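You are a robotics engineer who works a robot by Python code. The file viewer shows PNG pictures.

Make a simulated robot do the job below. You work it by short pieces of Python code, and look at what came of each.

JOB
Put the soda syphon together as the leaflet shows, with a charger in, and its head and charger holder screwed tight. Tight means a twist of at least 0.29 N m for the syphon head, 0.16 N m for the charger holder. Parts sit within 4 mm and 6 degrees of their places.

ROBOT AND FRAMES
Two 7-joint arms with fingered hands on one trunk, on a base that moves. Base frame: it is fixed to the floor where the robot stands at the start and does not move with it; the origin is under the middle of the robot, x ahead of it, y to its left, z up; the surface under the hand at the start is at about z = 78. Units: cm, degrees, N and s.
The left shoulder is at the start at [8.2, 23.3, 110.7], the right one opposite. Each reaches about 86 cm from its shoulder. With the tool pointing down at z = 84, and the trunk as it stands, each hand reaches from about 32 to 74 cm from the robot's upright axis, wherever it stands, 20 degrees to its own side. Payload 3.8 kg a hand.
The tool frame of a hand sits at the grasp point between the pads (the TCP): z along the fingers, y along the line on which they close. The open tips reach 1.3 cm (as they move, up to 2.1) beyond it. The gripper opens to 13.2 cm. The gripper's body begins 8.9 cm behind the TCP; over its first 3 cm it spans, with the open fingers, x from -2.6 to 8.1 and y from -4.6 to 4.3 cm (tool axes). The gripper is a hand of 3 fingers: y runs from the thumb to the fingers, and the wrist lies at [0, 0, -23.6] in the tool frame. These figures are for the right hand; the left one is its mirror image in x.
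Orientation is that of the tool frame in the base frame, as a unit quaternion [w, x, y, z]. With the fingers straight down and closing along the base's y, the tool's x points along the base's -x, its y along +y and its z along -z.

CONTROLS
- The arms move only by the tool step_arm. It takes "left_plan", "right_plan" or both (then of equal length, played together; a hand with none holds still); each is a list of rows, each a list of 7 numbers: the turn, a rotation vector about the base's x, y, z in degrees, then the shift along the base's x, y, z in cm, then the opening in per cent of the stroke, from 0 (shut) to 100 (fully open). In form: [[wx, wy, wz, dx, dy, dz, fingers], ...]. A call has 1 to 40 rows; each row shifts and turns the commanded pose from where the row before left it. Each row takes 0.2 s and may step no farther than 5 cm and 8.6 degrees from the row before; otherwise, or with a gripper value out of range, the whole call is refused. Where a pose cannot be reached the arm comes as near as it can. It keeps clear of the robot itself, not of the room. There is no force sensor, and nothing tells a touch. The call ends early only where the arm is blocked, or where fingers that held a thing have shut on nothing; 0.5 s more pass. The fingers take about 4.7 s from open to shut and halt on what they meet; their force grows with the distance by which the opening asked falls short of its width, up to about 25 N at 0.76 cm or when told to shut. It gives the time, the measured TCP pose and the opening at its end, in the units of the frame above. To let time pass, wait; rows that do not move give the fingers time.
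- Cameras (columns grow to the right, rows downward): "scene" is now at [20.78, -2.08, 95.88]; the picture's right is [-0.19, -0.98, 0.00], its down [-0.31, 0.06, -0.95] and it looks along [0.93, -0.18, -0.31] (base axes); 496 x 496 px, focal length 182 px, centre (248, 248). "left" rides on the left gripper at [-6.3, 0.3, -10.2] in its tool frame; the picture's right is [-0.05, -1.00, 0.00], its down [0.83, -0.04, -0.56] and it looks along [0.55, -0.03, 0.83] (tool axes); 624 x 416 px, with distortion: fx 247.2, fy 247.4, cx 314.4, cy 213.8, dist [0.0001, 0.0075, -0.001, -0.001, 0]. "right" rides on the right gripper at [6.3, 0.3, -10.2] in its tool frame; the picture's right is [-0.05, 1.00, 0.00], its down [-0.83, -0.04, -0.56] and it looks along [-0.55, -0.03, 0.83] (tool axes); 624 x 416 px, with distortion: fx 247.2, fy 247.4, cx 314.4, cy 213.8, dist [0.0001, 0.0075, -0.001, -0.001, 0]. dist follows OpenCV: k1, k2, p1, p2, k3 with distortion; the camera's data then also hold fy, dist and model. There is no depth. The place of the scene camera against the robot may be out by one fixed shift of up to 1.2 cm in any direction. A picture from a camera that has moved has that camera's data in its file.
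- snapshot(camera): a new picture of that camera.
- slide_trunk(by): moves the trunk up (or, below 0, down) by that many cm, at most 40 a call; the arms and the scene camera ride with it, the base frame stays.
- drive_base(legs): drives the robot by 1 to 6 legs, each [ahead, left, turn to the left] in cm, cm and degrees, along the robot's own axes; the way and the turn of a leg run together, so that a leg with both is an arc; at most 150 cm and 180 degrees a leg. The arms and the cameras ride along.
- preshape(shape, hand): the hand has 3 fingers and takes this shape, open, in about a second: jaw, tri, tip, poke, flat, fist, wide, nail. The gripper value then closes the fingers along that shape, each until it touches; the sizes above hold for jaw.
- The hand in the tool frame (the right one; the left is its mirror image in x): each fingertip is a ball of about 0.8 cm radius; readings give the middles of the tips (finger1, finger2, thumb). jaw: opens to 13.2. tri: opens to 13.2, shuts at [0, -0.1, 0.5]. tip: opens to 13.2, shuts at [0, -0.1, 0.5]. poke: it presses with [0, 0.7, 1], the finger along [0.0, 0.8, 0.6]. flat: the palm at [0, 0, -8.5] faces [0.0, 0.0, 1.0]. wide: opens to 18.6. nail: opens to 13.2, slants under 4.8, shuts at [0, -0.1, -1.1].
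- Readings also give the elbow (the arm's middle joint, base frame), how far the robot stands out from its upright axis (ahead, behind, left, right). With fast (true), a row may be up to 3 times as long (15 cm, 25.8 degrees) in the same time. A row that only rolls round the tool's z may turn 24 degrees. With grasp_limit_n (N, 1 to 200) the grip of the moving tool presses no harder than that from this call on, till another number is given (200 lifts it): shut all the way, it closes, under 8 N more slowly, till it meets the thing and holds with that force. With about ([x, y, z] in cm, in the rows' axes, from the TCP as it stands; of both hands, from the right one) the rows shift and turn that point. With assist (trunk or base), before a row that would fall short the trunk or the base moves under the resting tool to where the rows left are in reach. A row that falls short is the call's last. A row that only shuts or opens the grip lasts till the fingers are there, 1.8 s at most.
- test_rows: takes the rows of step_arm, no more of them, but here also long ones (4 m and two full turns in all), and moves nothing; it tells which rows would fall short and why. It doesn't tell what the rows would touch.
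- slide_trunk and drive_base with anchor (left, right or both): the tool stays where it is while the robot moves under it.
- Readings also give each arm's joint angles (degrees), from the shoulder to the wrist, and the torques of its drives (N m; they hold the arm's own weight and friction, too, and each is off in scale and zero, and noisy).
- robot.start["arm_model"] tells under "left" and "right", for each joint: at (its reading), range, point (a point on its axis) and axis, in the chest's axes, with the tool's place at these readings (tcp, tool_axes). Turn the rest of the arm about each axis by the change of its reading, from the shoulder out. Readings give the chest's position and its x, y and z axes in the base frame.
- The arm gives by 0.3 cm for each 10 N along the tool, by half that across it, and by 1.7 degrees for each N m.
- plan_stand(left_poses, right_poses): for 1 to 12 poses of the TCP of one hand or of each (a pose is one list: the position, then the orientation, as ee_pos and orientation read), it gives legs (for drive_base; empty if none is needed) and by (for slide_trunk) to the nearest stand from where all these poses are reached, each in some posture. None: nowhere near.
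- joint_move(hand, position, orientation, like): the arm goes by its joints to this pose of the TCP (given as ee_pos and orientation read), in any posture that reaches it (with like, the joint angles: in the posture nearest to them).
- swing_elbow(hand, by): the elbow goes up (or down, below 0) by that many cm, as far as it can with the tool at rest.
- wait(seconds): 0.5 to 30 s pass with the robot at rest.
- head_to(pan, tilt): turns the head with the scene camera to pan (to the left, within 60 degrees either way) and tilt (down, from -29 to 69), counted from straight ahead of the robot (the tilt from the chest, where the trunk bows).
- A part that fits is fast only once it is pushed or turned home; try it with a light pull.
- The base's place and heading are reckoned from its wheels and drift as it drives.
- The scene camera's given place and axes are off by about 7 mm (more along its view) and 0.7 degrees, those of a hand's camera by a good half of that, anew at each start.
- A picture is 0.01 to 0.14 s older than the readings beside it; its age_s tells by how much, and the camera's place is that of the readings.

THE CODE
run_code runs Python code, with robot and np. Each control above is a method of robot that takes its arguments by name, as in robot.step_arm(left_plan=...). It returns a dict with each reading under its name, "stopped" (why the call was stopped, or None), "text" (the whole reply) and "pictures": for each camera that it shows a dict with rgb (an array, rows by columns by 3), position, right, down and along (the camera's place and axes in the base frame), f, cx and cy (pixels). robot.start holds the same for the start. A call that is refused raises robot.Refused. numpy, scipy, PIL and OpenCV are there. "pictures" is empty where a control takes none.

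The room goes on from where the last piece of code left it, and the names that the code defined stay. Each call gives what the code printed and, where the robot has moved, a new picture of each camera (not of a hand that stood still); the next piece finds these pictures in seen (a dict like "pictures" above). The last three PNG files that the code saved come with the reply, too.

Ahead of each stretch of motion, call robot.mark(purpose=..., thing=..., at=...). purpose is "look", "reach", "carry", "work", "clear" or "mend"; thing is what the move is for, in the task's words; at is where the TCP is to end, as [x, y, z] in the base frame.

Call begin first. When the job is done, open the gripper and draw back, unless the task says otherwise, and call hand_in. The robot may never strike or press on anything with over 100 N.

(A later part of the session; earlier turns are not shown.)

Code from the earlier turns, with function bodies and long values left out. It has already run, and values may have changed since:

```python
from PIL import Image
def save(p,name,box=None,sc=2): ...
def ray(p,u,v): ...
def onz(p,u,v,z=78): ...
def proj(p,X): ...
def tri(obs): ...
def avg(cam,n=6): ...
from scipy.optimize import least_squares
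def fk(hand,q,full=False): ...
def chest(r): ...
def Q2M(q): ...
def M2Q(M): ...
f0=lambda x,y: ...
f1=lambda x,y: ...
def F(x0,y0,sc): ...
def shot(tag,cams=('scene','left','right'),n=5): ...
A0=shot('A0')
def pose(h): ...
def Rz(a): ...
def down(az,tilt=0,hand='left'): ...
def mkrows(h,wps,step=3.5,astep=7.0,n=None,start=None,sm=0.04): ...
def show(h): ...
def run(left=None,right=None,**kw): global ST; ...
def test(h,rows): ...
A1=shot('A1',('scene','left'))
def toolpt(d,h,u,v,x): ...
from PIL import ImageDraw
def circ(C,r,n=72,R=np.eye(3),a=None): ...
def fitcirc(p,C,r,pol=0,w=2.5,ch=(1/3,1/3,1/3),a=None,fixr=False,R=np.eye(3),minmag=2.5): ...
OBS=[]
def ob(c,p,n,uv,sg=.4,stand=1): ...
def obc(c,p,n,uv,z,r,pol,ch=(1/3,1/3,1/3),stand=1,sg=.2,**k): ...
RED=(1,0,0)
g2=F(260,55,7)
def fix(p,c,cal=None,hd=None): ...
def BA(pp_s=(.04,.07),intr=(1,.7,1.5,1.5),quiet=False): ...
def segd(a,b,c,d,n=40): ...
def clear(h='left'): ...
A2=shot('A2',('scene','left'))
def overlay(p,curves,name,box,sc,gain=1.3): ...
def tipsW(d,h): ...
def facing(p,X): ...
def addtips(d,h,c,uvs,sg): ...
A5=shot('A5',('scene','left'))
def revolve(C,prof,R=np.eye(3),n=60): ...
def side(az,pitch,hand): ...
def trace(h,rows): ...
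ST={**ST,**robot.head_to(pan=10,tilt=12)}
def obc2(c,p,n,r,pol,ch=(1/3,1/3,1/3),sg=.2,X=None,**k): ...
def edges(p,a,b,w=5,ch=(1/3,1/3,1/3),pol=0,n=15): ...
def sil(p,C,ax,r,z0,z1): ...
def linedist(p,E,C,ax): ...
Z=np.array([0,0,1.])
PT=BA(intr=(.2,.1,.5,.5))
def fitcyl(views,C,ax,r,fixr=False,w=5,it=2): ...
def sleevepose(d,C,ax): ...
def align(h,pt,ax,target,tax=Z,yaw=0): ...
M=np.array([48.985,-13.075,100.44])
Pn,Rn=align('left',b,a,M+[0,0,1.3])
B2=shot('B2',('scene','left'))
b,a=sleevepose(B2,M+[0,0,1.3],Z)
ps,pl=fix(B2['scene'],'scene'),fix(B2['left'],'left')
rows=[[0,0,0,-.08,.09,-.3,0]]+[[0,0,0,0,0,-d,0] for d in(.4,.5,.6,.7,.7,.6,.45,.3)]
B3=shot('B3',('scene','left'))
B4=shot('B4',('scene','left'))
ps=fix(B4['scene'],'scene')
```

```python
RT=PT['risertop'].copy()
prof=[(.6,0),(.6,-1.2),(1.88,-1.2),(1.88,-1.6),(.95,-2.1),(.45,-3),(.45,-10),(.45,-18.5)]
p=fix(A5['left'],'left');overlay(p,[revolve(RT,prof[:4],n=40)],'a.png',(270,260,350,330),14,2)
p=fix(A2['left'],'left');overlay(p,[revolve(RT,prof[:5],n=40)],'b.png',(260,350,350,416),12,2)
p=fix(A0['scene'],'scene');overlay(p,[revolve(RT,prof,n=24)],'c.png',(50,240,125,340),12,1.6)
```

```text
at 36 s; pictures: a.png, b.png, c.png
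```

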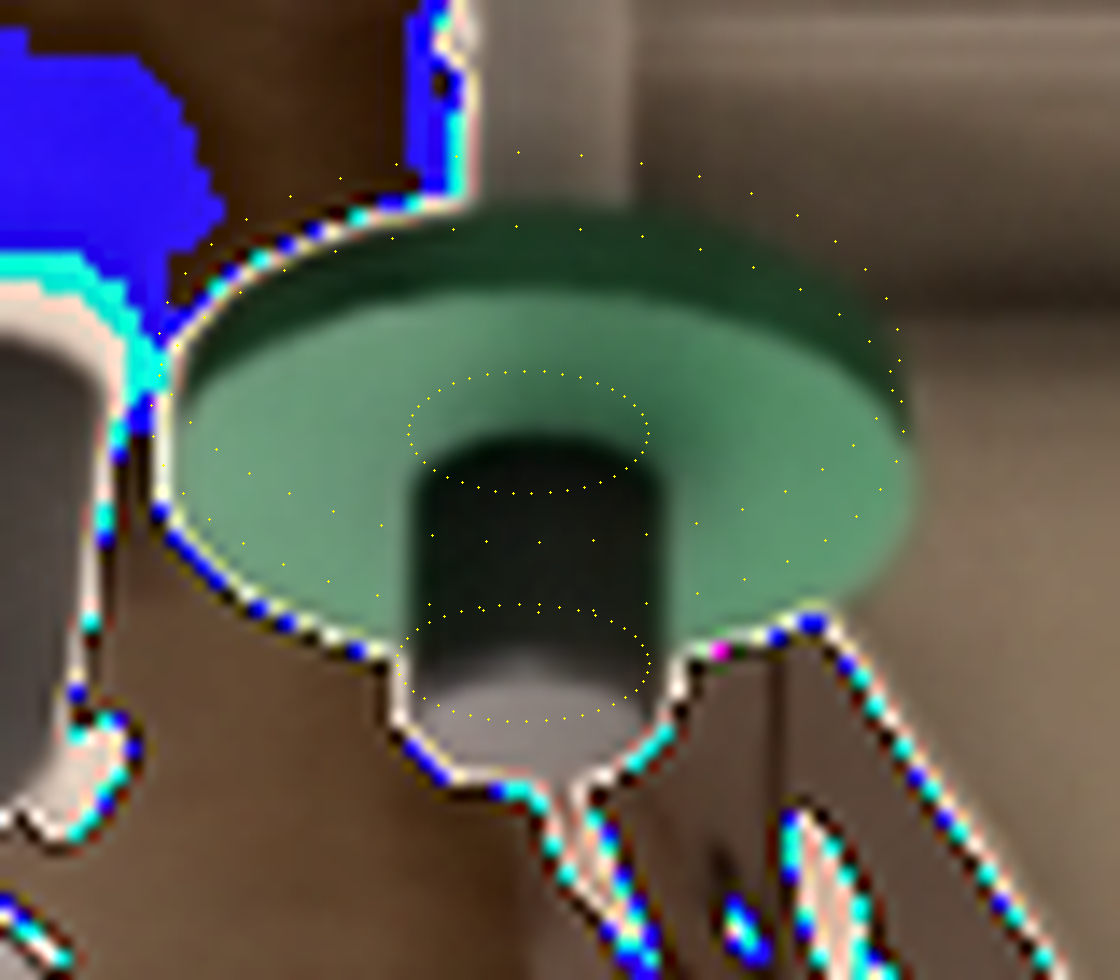

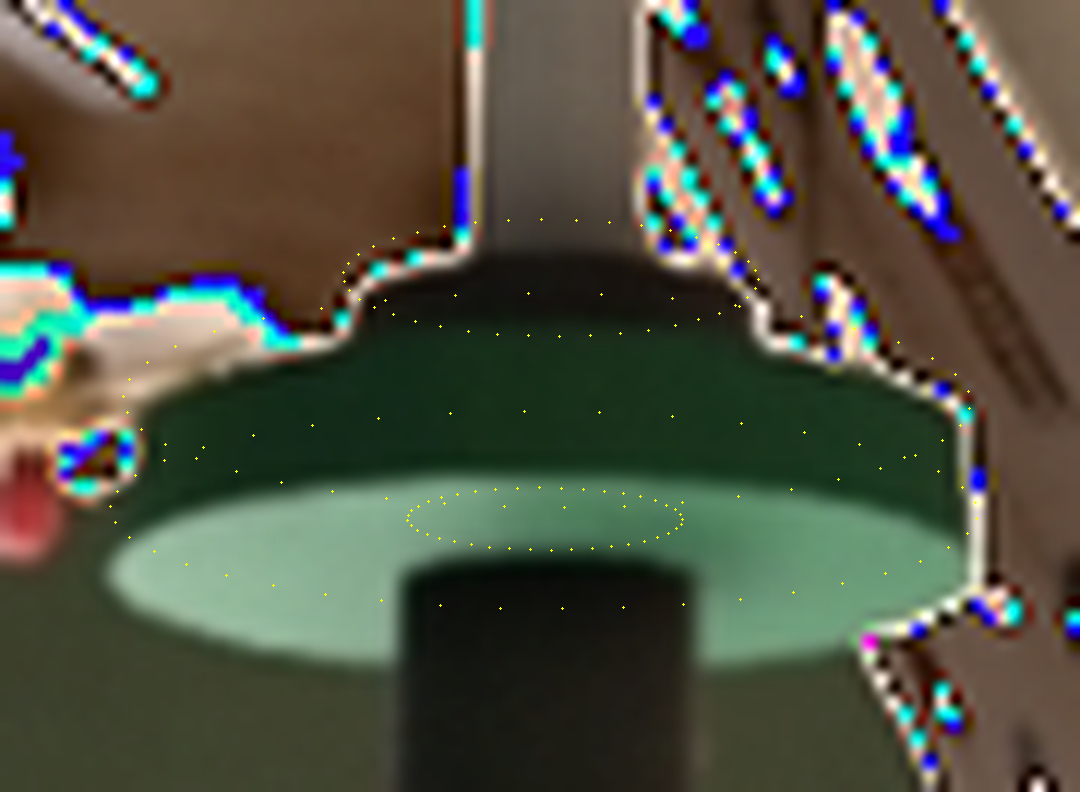

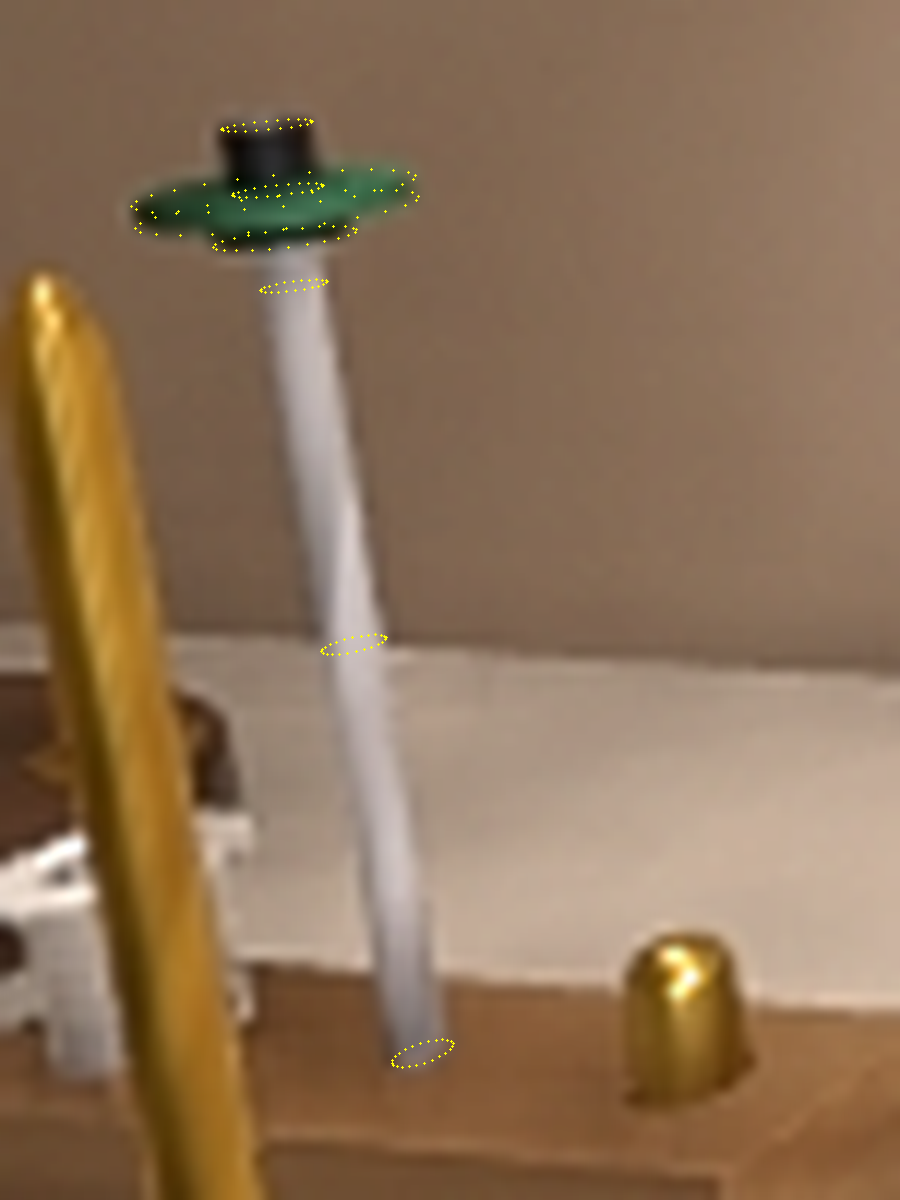

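```python
def overlay(p,curves,name,box,sc,gain=1.3):
    im=Image.fromarray(np.clip(p['rgb']*float(gain),0,255).astype(np.uint8)).crop(box);im=im.resize((im.width*sc,im.height*sc),Image.LANCZOS);d=ImageDraw.Draw(im)
    for i,c in enumerate(curves):
        q=(np.atleast_2d(proj(p,c))+.5-box[:2])*sc
        for x,y in q:d.ellipse([x-1,y-1,x+1,y+1],fill=['yellow','cyan','magenta','lime','orange'][i%5])
    im.save(name)
ob('left',A5['left'],'risertop',F(270,260,14)(535,728));ob('left',A5['left'],'seal',F(270,260,14)(538,497));ob('left',A2['left'],'seal',F(260,350,12)(548,585));ob('left',A1['left'],'seal',g2(302,1322));ob('scene',A0['scene'],'seal',F(50,240,12)(277,187))
obc2('left',B2['left'],'mouth',1.44,1,RED,a=np.arange(-10,110,4),w=4,fixr=True,X=M+[.1,.05,0],sg=.4)
PT=BA(pp_s=(.07,.07),intr=(.2,.1,.5,.5))
SE=PT['seal']-[0,0,.2]
Rr=down(68)
wp=[([51,-10,109],None,34),([72,16,111],down(58,3),40),(SE+[0,0,9],Rr,42),(SE+[0,0,4.5],Rr,42)]
ll=mkrows('left',wp,sm=.04);test('left',ll)
print(robot.test_rows(left_plan=mkrows('left',wp+[(SE,None,None),(SE+[0,0,8],None,None),([72,16,118],down(58),0),([M[0],M[1],124],down(42),0)],n=40))['text'])
```

```text
mouth left [ 49.14 -13.03 100.44] r 1.440 e 0.05 n 30
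left [ 0.01 -0.01 -0.01 -0.    0.01  0.29  0.04 -0.03 -0.14 -0.22] +- [0.06 0.06 0.1  0.14 0.12 0.12 0.18 0.1  0.46 0.46]
right [-0.05  0.08  0.07 -0.02 -0.02  0.13  0.17 -0.09  0.3  -0.24] +- [0.12 0.09 0.14 0.14 0.15 0.14 0.21 0.11 0.49 0.48]
scene [-0.05  0.02 -0.07 -0.03 -0.08 -0.05 -0.35 -0.2   0.26 -0.03] +- [0.24 0.32 0.21 0.16 0.16 0.1  0.27 0.14 0.44 0.44]
shift [-0.32  0.01  0.  ] +- [0.24 0.21 0.35]
base [-0.    0.12  0.22 -0.   -0.   -0.  ] cost 202.0927251555689 80 20
candleBL [75.32  9.98 78.99] [0.16 0.1  0.17]
candleBR [ 63.4 -29.9  78.2] [0.17 0.21 0.3 ]
candleTL [ 89.74   5.56 104.71] [0.1  0.11 0.1 ]
hole [ 29.26 -32.63  79.19] [0.18 0.25 0.36]
leaffoot [78.31 38.75 78.54] [0.08 0.08 0.12]
mouth [ 49.17 -12.72 100.77] [0.07 0.07 0.1 ]
rackA [80.01 26.01 82.33] [0.08 0.09 0.11]
rackB [84.63 24.19 82.35] [0.08 0.09 0.11]
rackC [86.99 42.57 82.43] [0.07 0.08 0.13]
risertop [ 85.82  33.36 100.89] [0.08 0.11 0.09]
rod [ 57.21  18.67 104.2 ] [0.14 0.11 0.08]
seal [85.67 33.02 99.56] [0.08 0.14 0.09]
sleeve [88.05 38.8  85.87] [0.07 0.11 0.16]
socket [63.86  6.5  85.42] [0.09 0.08 0.12]
  out 6 right socket 0 [-0.44  0.13]
  out 7 right socket 0 [-0.66  0.1 ]
  out 8 left socket 1 [ 0.68 -0.01]
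  out 13 scene sleeve 1 [0.38 1.23]
  out 44 right candleBR 0 [-0.06 -2.17]
  out 45 left candleBR 0 [-0.04 -0.88]
  out 46 right hole 1 [0.56 0.86]
  out 47 left hole 1 [ 0.37 -2.15]
  out 49 left hole 0 [-1.28 -0.57]
  out 57 left tipA2left0 1 [-1.92 -4.89]
  out 60 right tipA0right0 1 [-11.86   4.38]
  out 61 right tipA0right1 1 [-11.13   5.26]
  out 62 right tipA0right2 1 [-8.15  6.03]
  out 77 left seal 1 [0.16 1.41]
  out 78 scene seal 1 [1.05 0.94]
24 rows; every row is in reach
left fingertips at the last pose, as now bent (base frame): [[83.4, 35.3, 103.4], [82.6, 33.1, 103.4], [88.6, 32.0, 103.5]]
every row is in reach
left fingertips at the last pose, as now bent (base frame): [[47.9, -10.0, 123.6], [46.1, -11.6, 123.6], [51.1, -15.3, 123.7]]
at 36 s; pictures: scene
```

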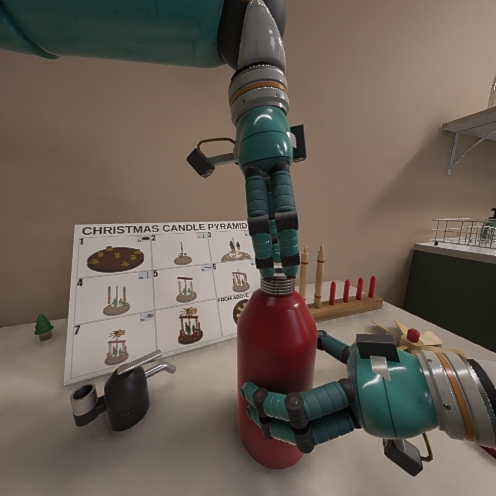

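```python
_ls=least_squares
class O_: pass
def gn(fun,x0,nob,it=5):
    x=np.array(x0,float)
    for k in range(it):
        f=fun(x);J=np.array([(fun(x+e*1e-4)-f)/1e-4 for e in np.eye(len(x))]).T
        w=np.ones(len(f))
        if k>=2:w[:nob]=(1+(f[:nob]/2)**2)**-.25
        x=x-np.linalg.lstsq(J*w[:,None],f*w,rcond=None)[0]
    o=O_();o.x=x;o.fun=fun(x);o.jac=J*w[:,None];o.cost=.5*(o.fun**2).sum();o.nfev=it;return o
def BA2(**k):
    global least_squares
    least_squares=lambda fun,x0,**kw:gn(fun,x0,2*len(OBS),4)
    try:return BA(**{**dict(pp_s=(.07,.07),intr=(.2,.1,.5,.5)),**k})
    finally:least_squares=_ls
PT=BA2()
```

```text
left [-0.06 -0.09 -0.14  0.16  0.24  0.25 -0.01 -0.01 -0.39 -0.2 ] +- [0.05 0.05 0.08 0.12 0.11 0.09 0.17 0.1  0.44 0.43]
right [-0.58  0.38  0.2   0.2   0.21 -0.08  0.08 -0.01  0.21  0.01] +- [0.05 0.04 0.06 0.12 0.12 0.1  0.18 0.09 0.44 0.45]
scene [-0.    0.14 -0.57  0.1  -0.29 -0.11 -0.03 -0.01  0.14  0.16] +- [0.21 0.32 0.16 0.14 0.13 0.09 0.18 0.09 0.4  0.42]
shift [-0.32  0.02 -0.23] +- [0.18 0.19 0.34]
base [ 0.33 -0.66  1.14 -0.    0.   -0.  ] cost 31.057663675175345 80 4
candleBL [75.65 10.08 78.34] [0.14 0.09 0.14]
candleBR [ 63.04 -30.15  78.43] [0.11 0.15 0.21]
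candleTL [ 89.9    5.55 104.59] [0.09 0.1  0.09]
hole [ 28.8  -32.98  79.02] [0.12 0.14 0.23]
leaffoot [78.25 38.85 78.26] [0.07 0.07 0.1 ]
mouth [ 49.06 -13.08 100.45] [0.05 0.04 0.07]
rackA [80.05 26.13 82.15] [0.07 0.08 0.09]
rackB [84.7  24.33 82.21] [0.07 0.09 0.09]
rackC [86.98 42.72 82.18] [0.06 0.07 0.11]
risertop [ 85.82  33.47 100.77] [0.07 0.09 0.07]
rod [ 56.88  18.75 104.02] [0.11 0.09 0.07]
seal [85.83 33.52 99.64] [0.07 0.09 0.07]
sleeve [88.13 39.08 86.  ] [0.06 0.08 0.11]
socket [63.97  6.46 84.91] [0.07 0.06 0.09]
at 36 s; pictures: none, as the robot has not moved
```

```python
SE=PT['seal']-[0,0,.2]
robot.mark(purpose="reach",thing="riser tube",at=list(SE+[0,0,.4]))
ST={**ST,**robot.head_to(pan=33,tilt=12)}
wp=[([50,-12,108],None,34),([72,16,111],down(58,3),40),(SE+[-1,-1,9],Rr,40),(SE+[0,0,3.5],Rr,40)]
r=run(left=mkrows('left',wp,sm=.04));clear()
C0=shot('C0',('scene','left'))
prof=[(.6,1.15),(1.86,0),(1.86,-.4),(.43,-10)]
overlay(fix(C0['left'],'left'),[revolve(PT['seal'],prof,n=40)],'a.png',(220,90,420,250),6,1.5)
p=fix(C0['scene'],'scene');overlay(p,[revolve(PT['seal'],prof,n=24)]+[circ(X,.78,24,R=facing(p,X)) for X in tipsW(C0,'left')],'b.png',(20,200,120,290),12,1.5)
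overlay(p,[circ(PT['mouth'],1.98)],'c.png',(370,270,470,350),10,1.3)
```

```text
left [ 85.95  33.52 102.97] camaz 68.0 z [0.001, 0.003, -1.0] gap 5.25 
  q [89.2, 122.4, -87.7, 98.1, -71.6, 83.4, 22.3] elbow [62.83, 52.05, 129.16] 
  tq [2.28, 3.76, 5.77, -1.94, -0.01, 0.16, -0.09] tips [[-1.22, 3.35, 0.49], [1.16, 3.41, 0.48], [0.08, -3.51, 0.34]]
stopped: None ['time_s: 42.5', "left joints allow a turn about the tool's z of: [190.0, -150.0]", 'robot x, y, heading: [20.83, 17.67, -50.6]', 'chest position: [20.64, 18.32, 117.47]']
{'leaflet': (np.float64(28.3), np.float64(23.2)), 'rod': (np.float64(23.9), np.float64(38.0)), 'candleleaf': (np.float64(55.0), np.float64(35.8)), 'bottle': (np.float64(46.3), np.float64(63.8))}
at 42 s; pictures: scene, left, a.png, b.png, c.png
```

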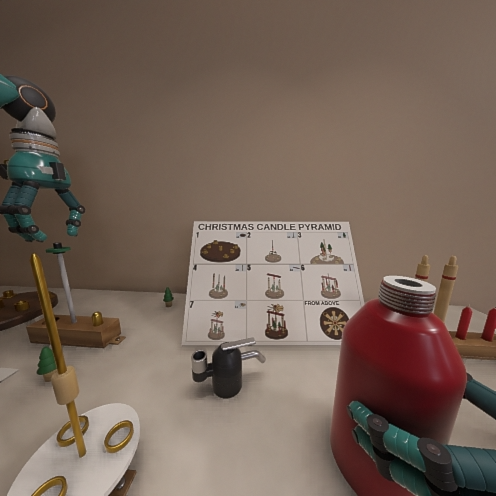

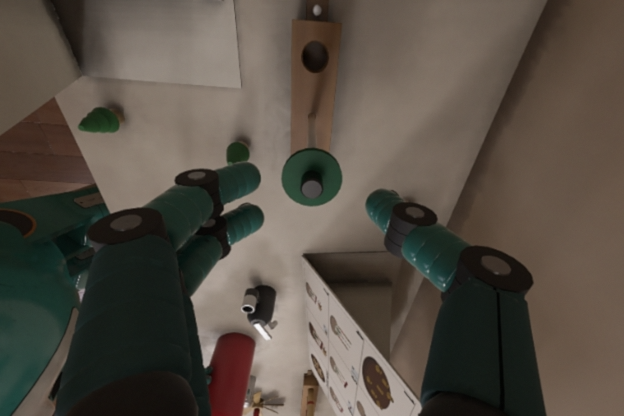

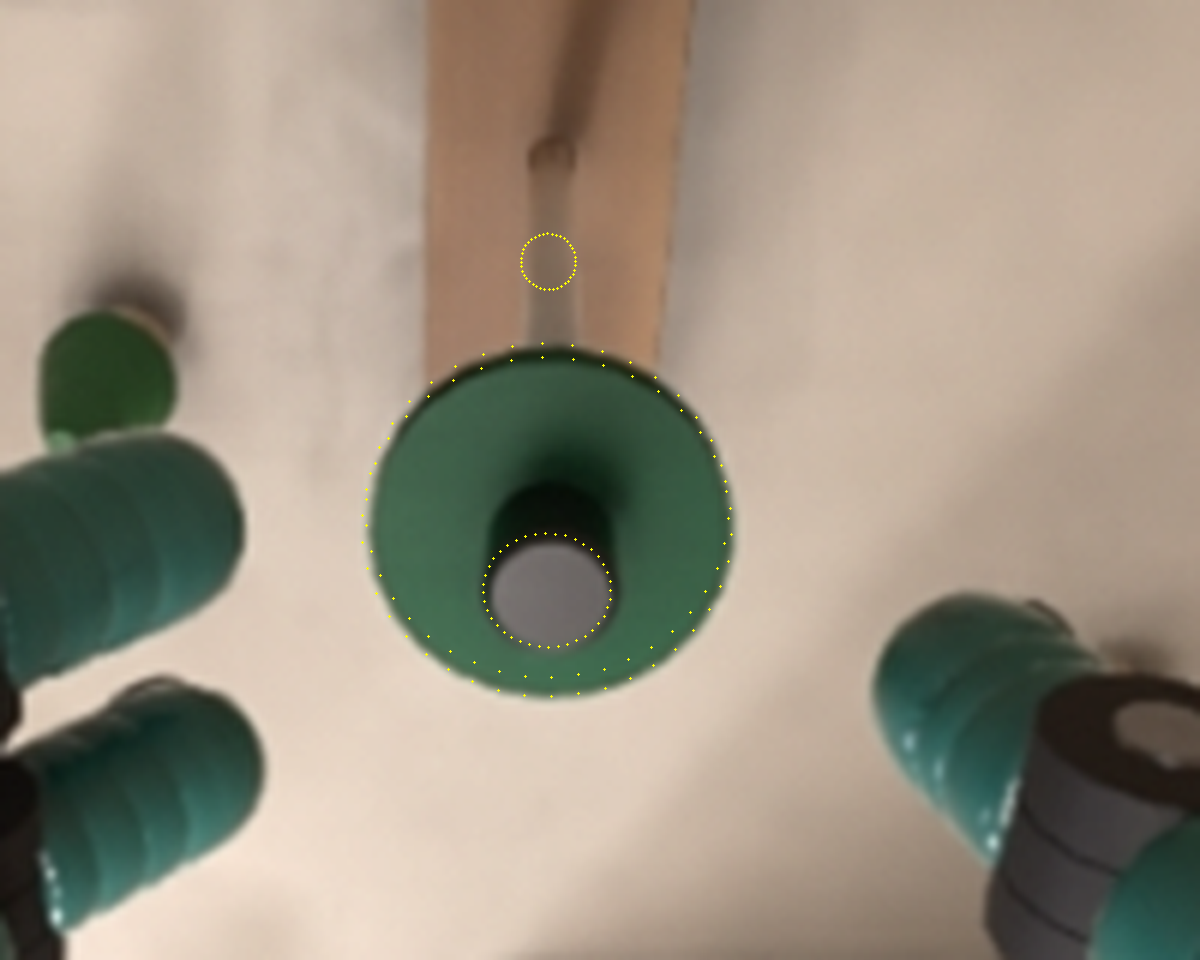

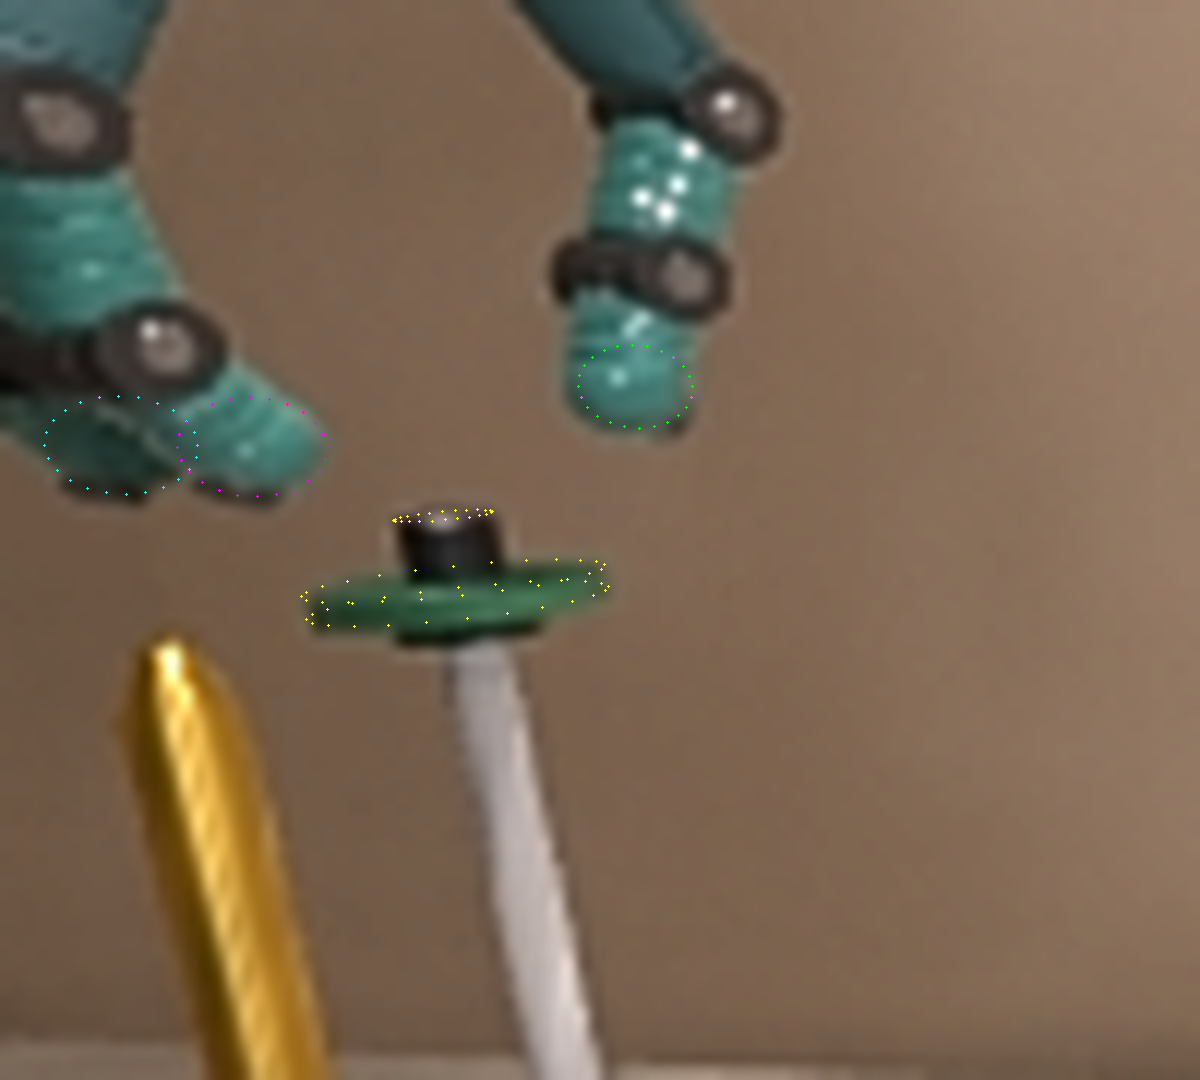

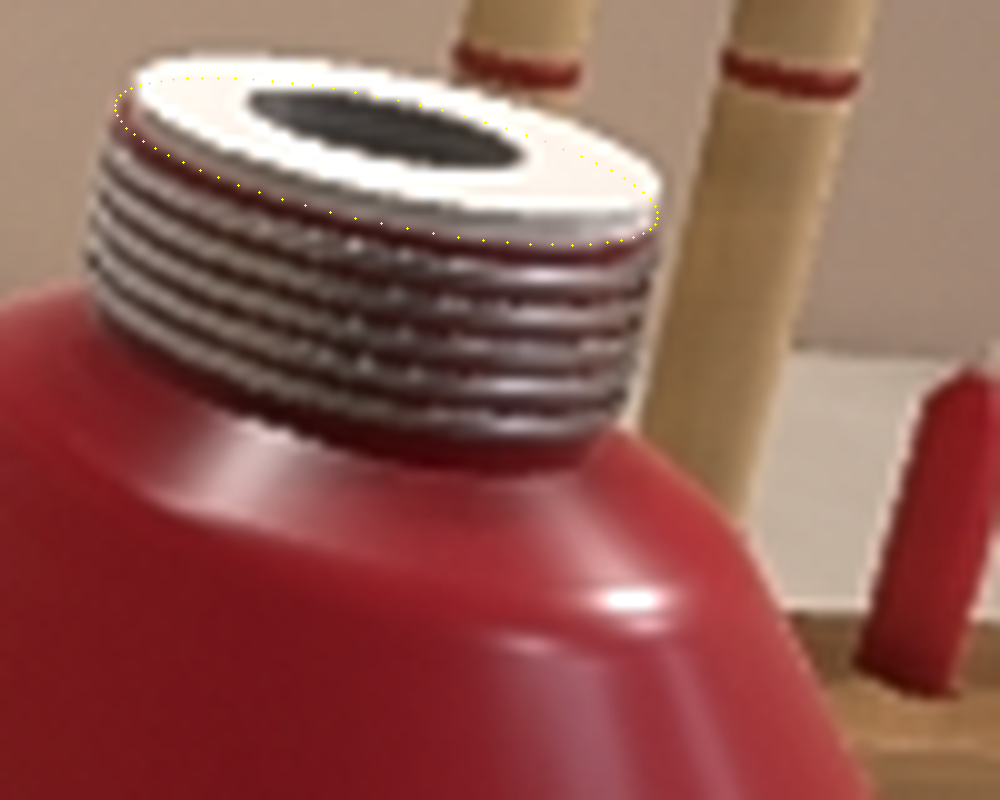

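```python
r=run(left=mkrows('left',[([86.0,33.45,99.78],Rr,36)],n=5))
C1=shot('C1',('scene','left'))
overlay(fix(C1['left'],'left'),[revolve(PT['seal'],prof,n=40)],'a.png',(220,120,420,280),6,1.5)
p=fix(C1['scene'],'scene');overlay(p,[revolve(PT['seal'],prof,n=24)]+[circ(X,.78,24,R=facing(p,X)) for X in tipsW(C1,'left')],'b.png',(20,200,120,290),12,1.5)
P,R=pose('left')
for d in(C0,C1):print(fitcirc(fix(d['left'],'left'),PT['seal'],1.86,1,ch=(1,-.5,0),w=4,a=np.arange(160,340,4)))
```

```text
left [86.05 33.52 99.74] camaz 68.0 z [0.002, 0.004, -1.0] gap 4.67 
  q [86.6, 121.5, -90.7, 99.2, -71.8, 77.5, 22.4] elbow [62.82, 51.85, 128.99] 
  tq [2.13, 4.55, 5.72, -1.32, -0.01, 0.07, -0.04] tips [[-1.21, 3.11, 0.56], [1.16, 3.26, 0.51], [-0.01, -3.31, 0.43]]
stopped: None ['time_s: 43.9', "left joints allow a turn about the tool's z of: [190.0, -150.0]", 'robot x, y, heading: [20.83, 17.67, -50.6]', 'chest position: [20.65, 18.33, 117.47]']
(array([85.86, 33.47, 99.64]), np.float64(1.8281450726830224), np.float64(0.039728767614897485), np.int64(45))
(array([85.77, 33.45, 99.64]), np.float64(1.835681030997875), np.float64(0.0678938422136179), np.int64(45))
at 44 s; pictures: scene, left, a.png, b.png
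```

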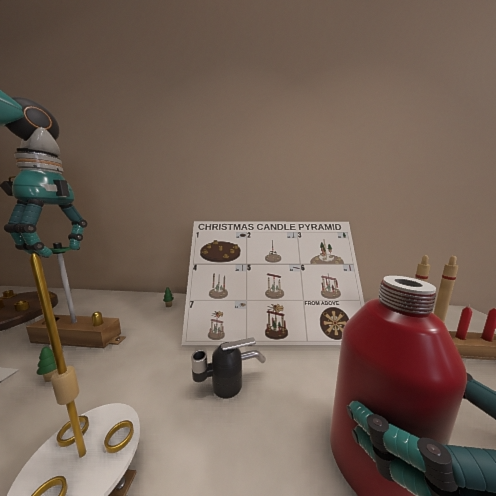

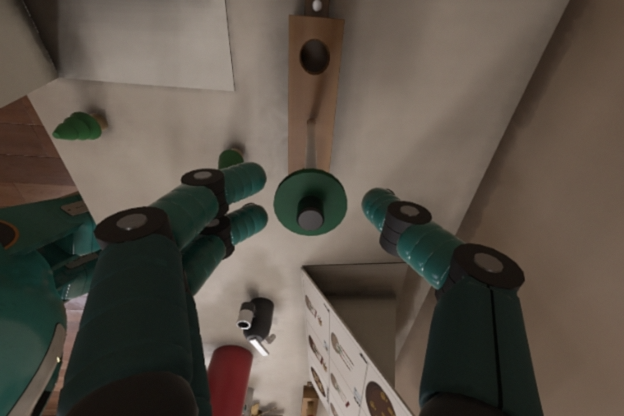

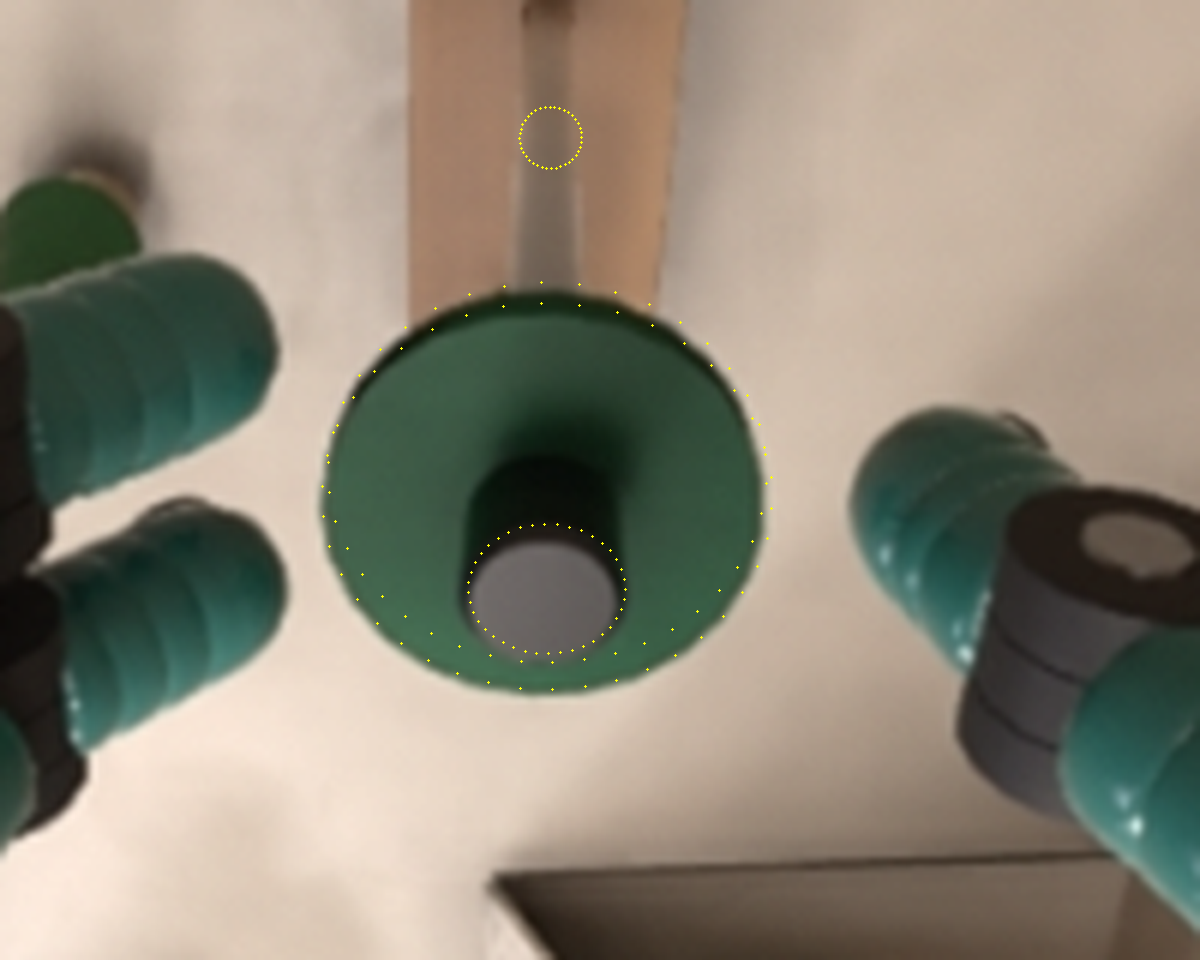

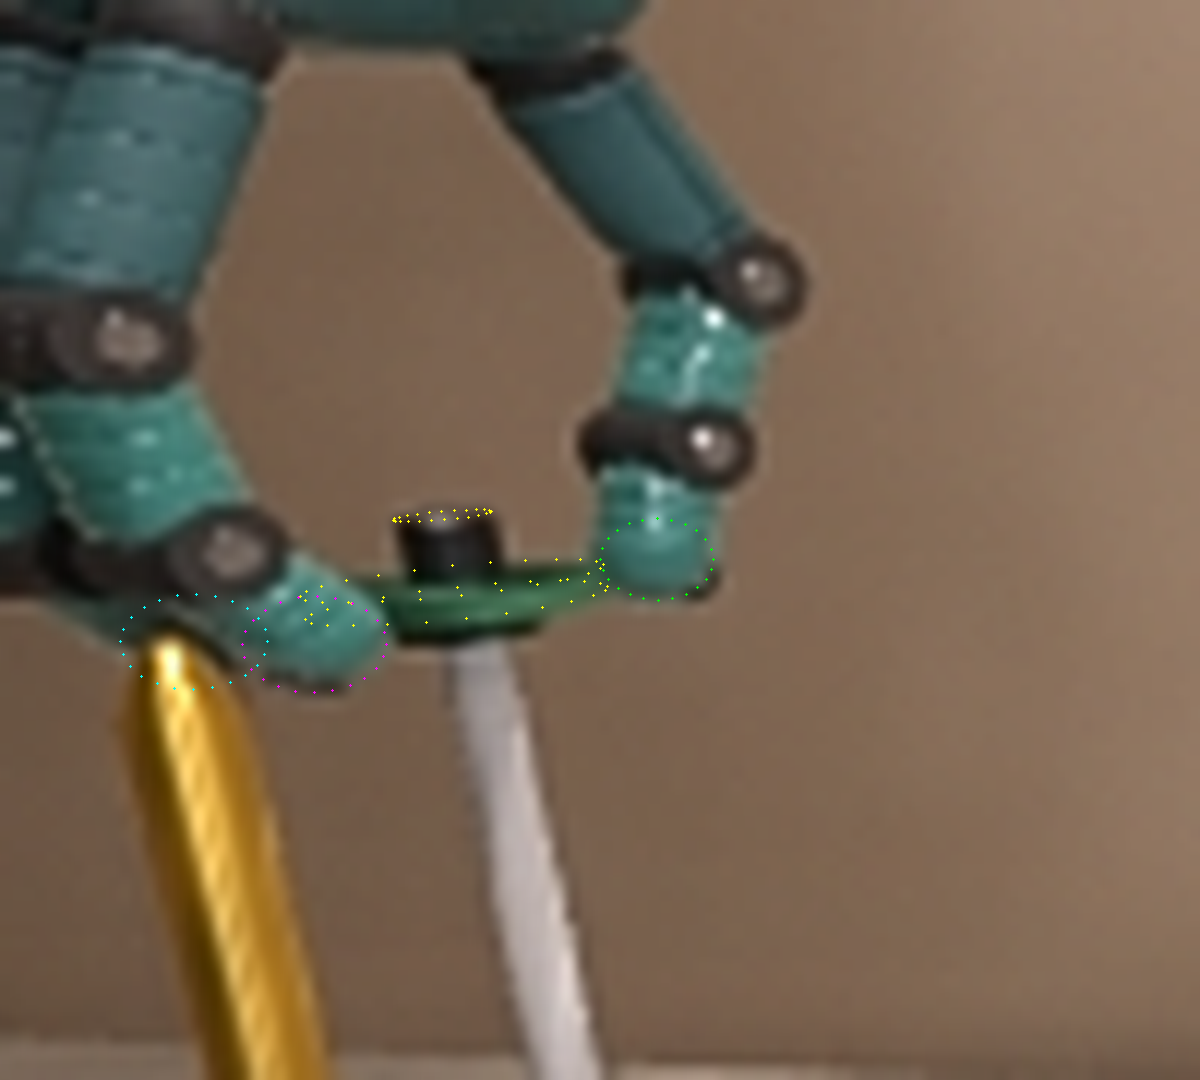

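```python
r=run(left=[[0,0,0,0,0,0,0]],grasp_limit_n=8);show('right')
C2=shot('C2',('scene','left'))
overlay(fix(C2['left'],'left'),[revolve(PT['seal'],prof,n=40)],'a.png',(220,120,420,280),6,1.5)
p=fix(C2['scene'],'scene');overlay(p,[revolve(PT['seal'],prof,n=24)],'b.png',(20,200,120,290),12,1.5)
```

```text
left [86.04 33.51 99.74] camaz 68.0 z [0.002, 0.004, -1.0] gap 3.07 
  q [86.6, 121.5, -90.7, 99.2, -71.8, 77.5, 22.5] elbow [62.82, 51.85, 128.99] 
  tq [2.33, 5.79, 5.4, -1.73, -0.03, 0.14, -0.11] tips [[-1.14, 2.15, 0.53], [1.21, 2.38, 0.51], [-0.03, -2.25, 0.37]]
stopped: None ['time_s: 45.4', "left joints allow a turn about the tool's z of: [190.0, -150.0]", 'robot x, y, heading: [20.83, 17.67, -50.6]', 'chest position: [20.65, 18.32, 117.47]']
right [ 48.96 -13.16  87.62] camaz -160.2 z [0.895, 0.322, -0.309] gap 8.84 
  q [47.7, 53.3, -66.1, 114.1, 59.9, -7.9, -95.2] elbow [-0.19, -27.94, 101.86] 
  tq [7.58, 7.57, 5.76, 1.24, 0.06, 0.97, -0.02] tips [[1.21, 5.26, 0.5], [-1.29, 5.3, 0.46], [0.02, -5.3, 0.4]]
at 45 s; pictures: scene, left, a.png, b.png
```

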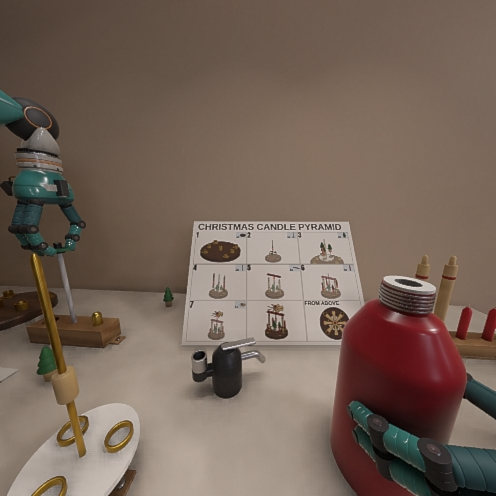

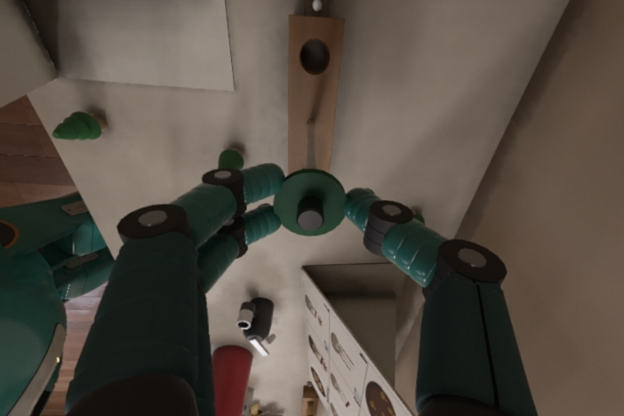

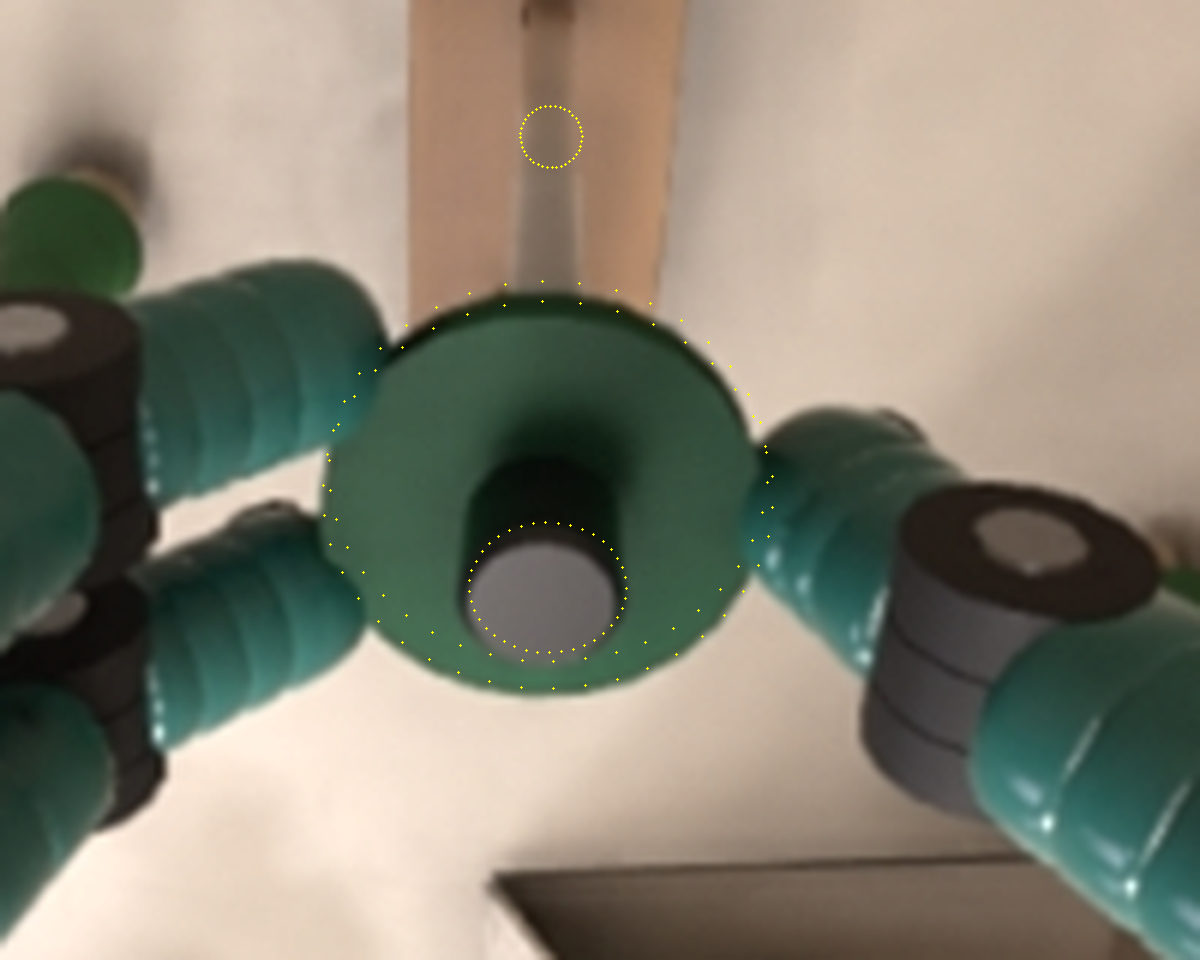

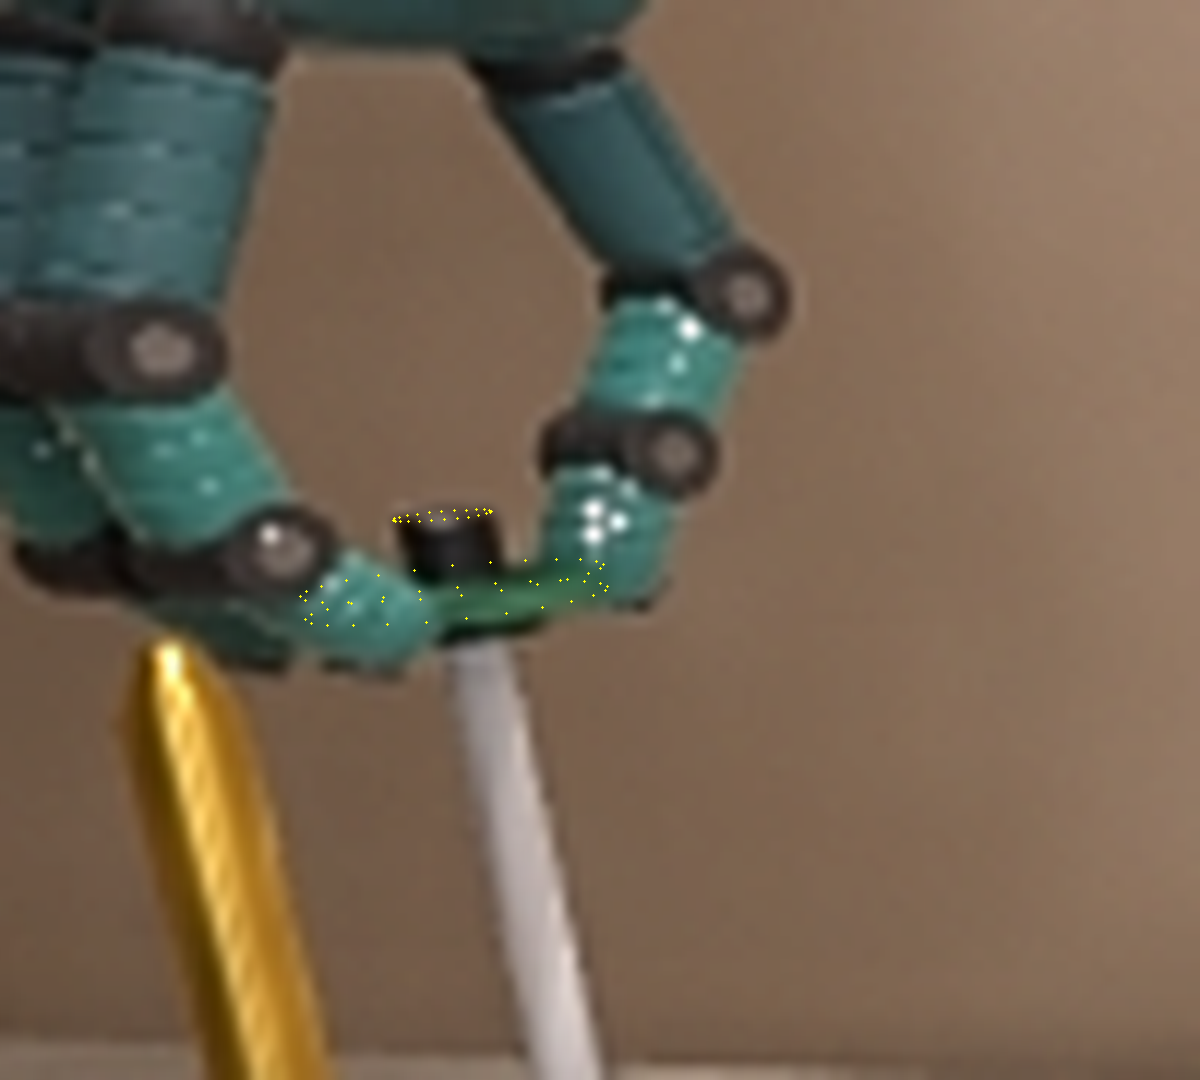

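```python
M=PT['mouth'].copy()
robot.mark(purpose="carry",thing="riser tube",at=list(M+[0,0,1.2]))
P,R=pose('left')
lift=[[0,0,0,0,0,d,0] for d in(.3,.6,.9,1.1,1.3,1.4)]
P2_=P+[0,0,5.6]
rows=lift+mkrows('left',[(P+[0,0,10],None,0),([73,17,118],down(58),0),([55,-6,125.5],down(40),0),([M[0]+.1,M[1]-.15,124.3],down(35),0)],start=(P2_,R),step=3,sm=.04)
test('left',rows)
r=run(left=rows);clear()
C3=shot('C3',('scene','left'))
save(C3['scene'],'a.png',(330,60,496,340),5)
save(C3['left'],'b.png',(240,60,390,260),7)
```

```text
33 rows; every row is in reach
left fingertips at the last pose, as now bent (base frame): [[48.8, -10.7, 123.9], [46.7, -12.0, 123.9], [50.4, -15.1, 124.0]]
left [ 48.99 -13.16 124.49] camaz 35.0 z [-0.003, 0.001, -1.0] gap 3.03 
  q [131.7, 42.1, -77.1, 77.5, -56.4, 104.4, 64.6] elbow [61.04, 12.46, 138.87] 
  tq [12.28, 5.93, 4.72, -2.38, -0.09, 0.05, -0.06] tips [[-1.14, 2.15, 0.53], [1.21, 2.38, 0.51], [-0.03, -2.25, 0.37]]
stopped: None ['time_s: 52.5', "left joints allow a turn about the tool's z of: [240.0, -140.0]", 'robot x, y, heading: [20.83, 17.67, -50.6]', 'chest position: [20.49, 18.3, 117.48]']
{'leaflet': (np.float64(37.4), np.float64(45.9)), 'rod': (np.float64(24.4), np.float64(35.7)), 'candleleaf': (np.float64(45.5), np.float64(45.5)), 'bottle': (np.float64(43.2), np.float64(42.4))}
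at 52 s; pictures: scene, left, a.png, b.png
```

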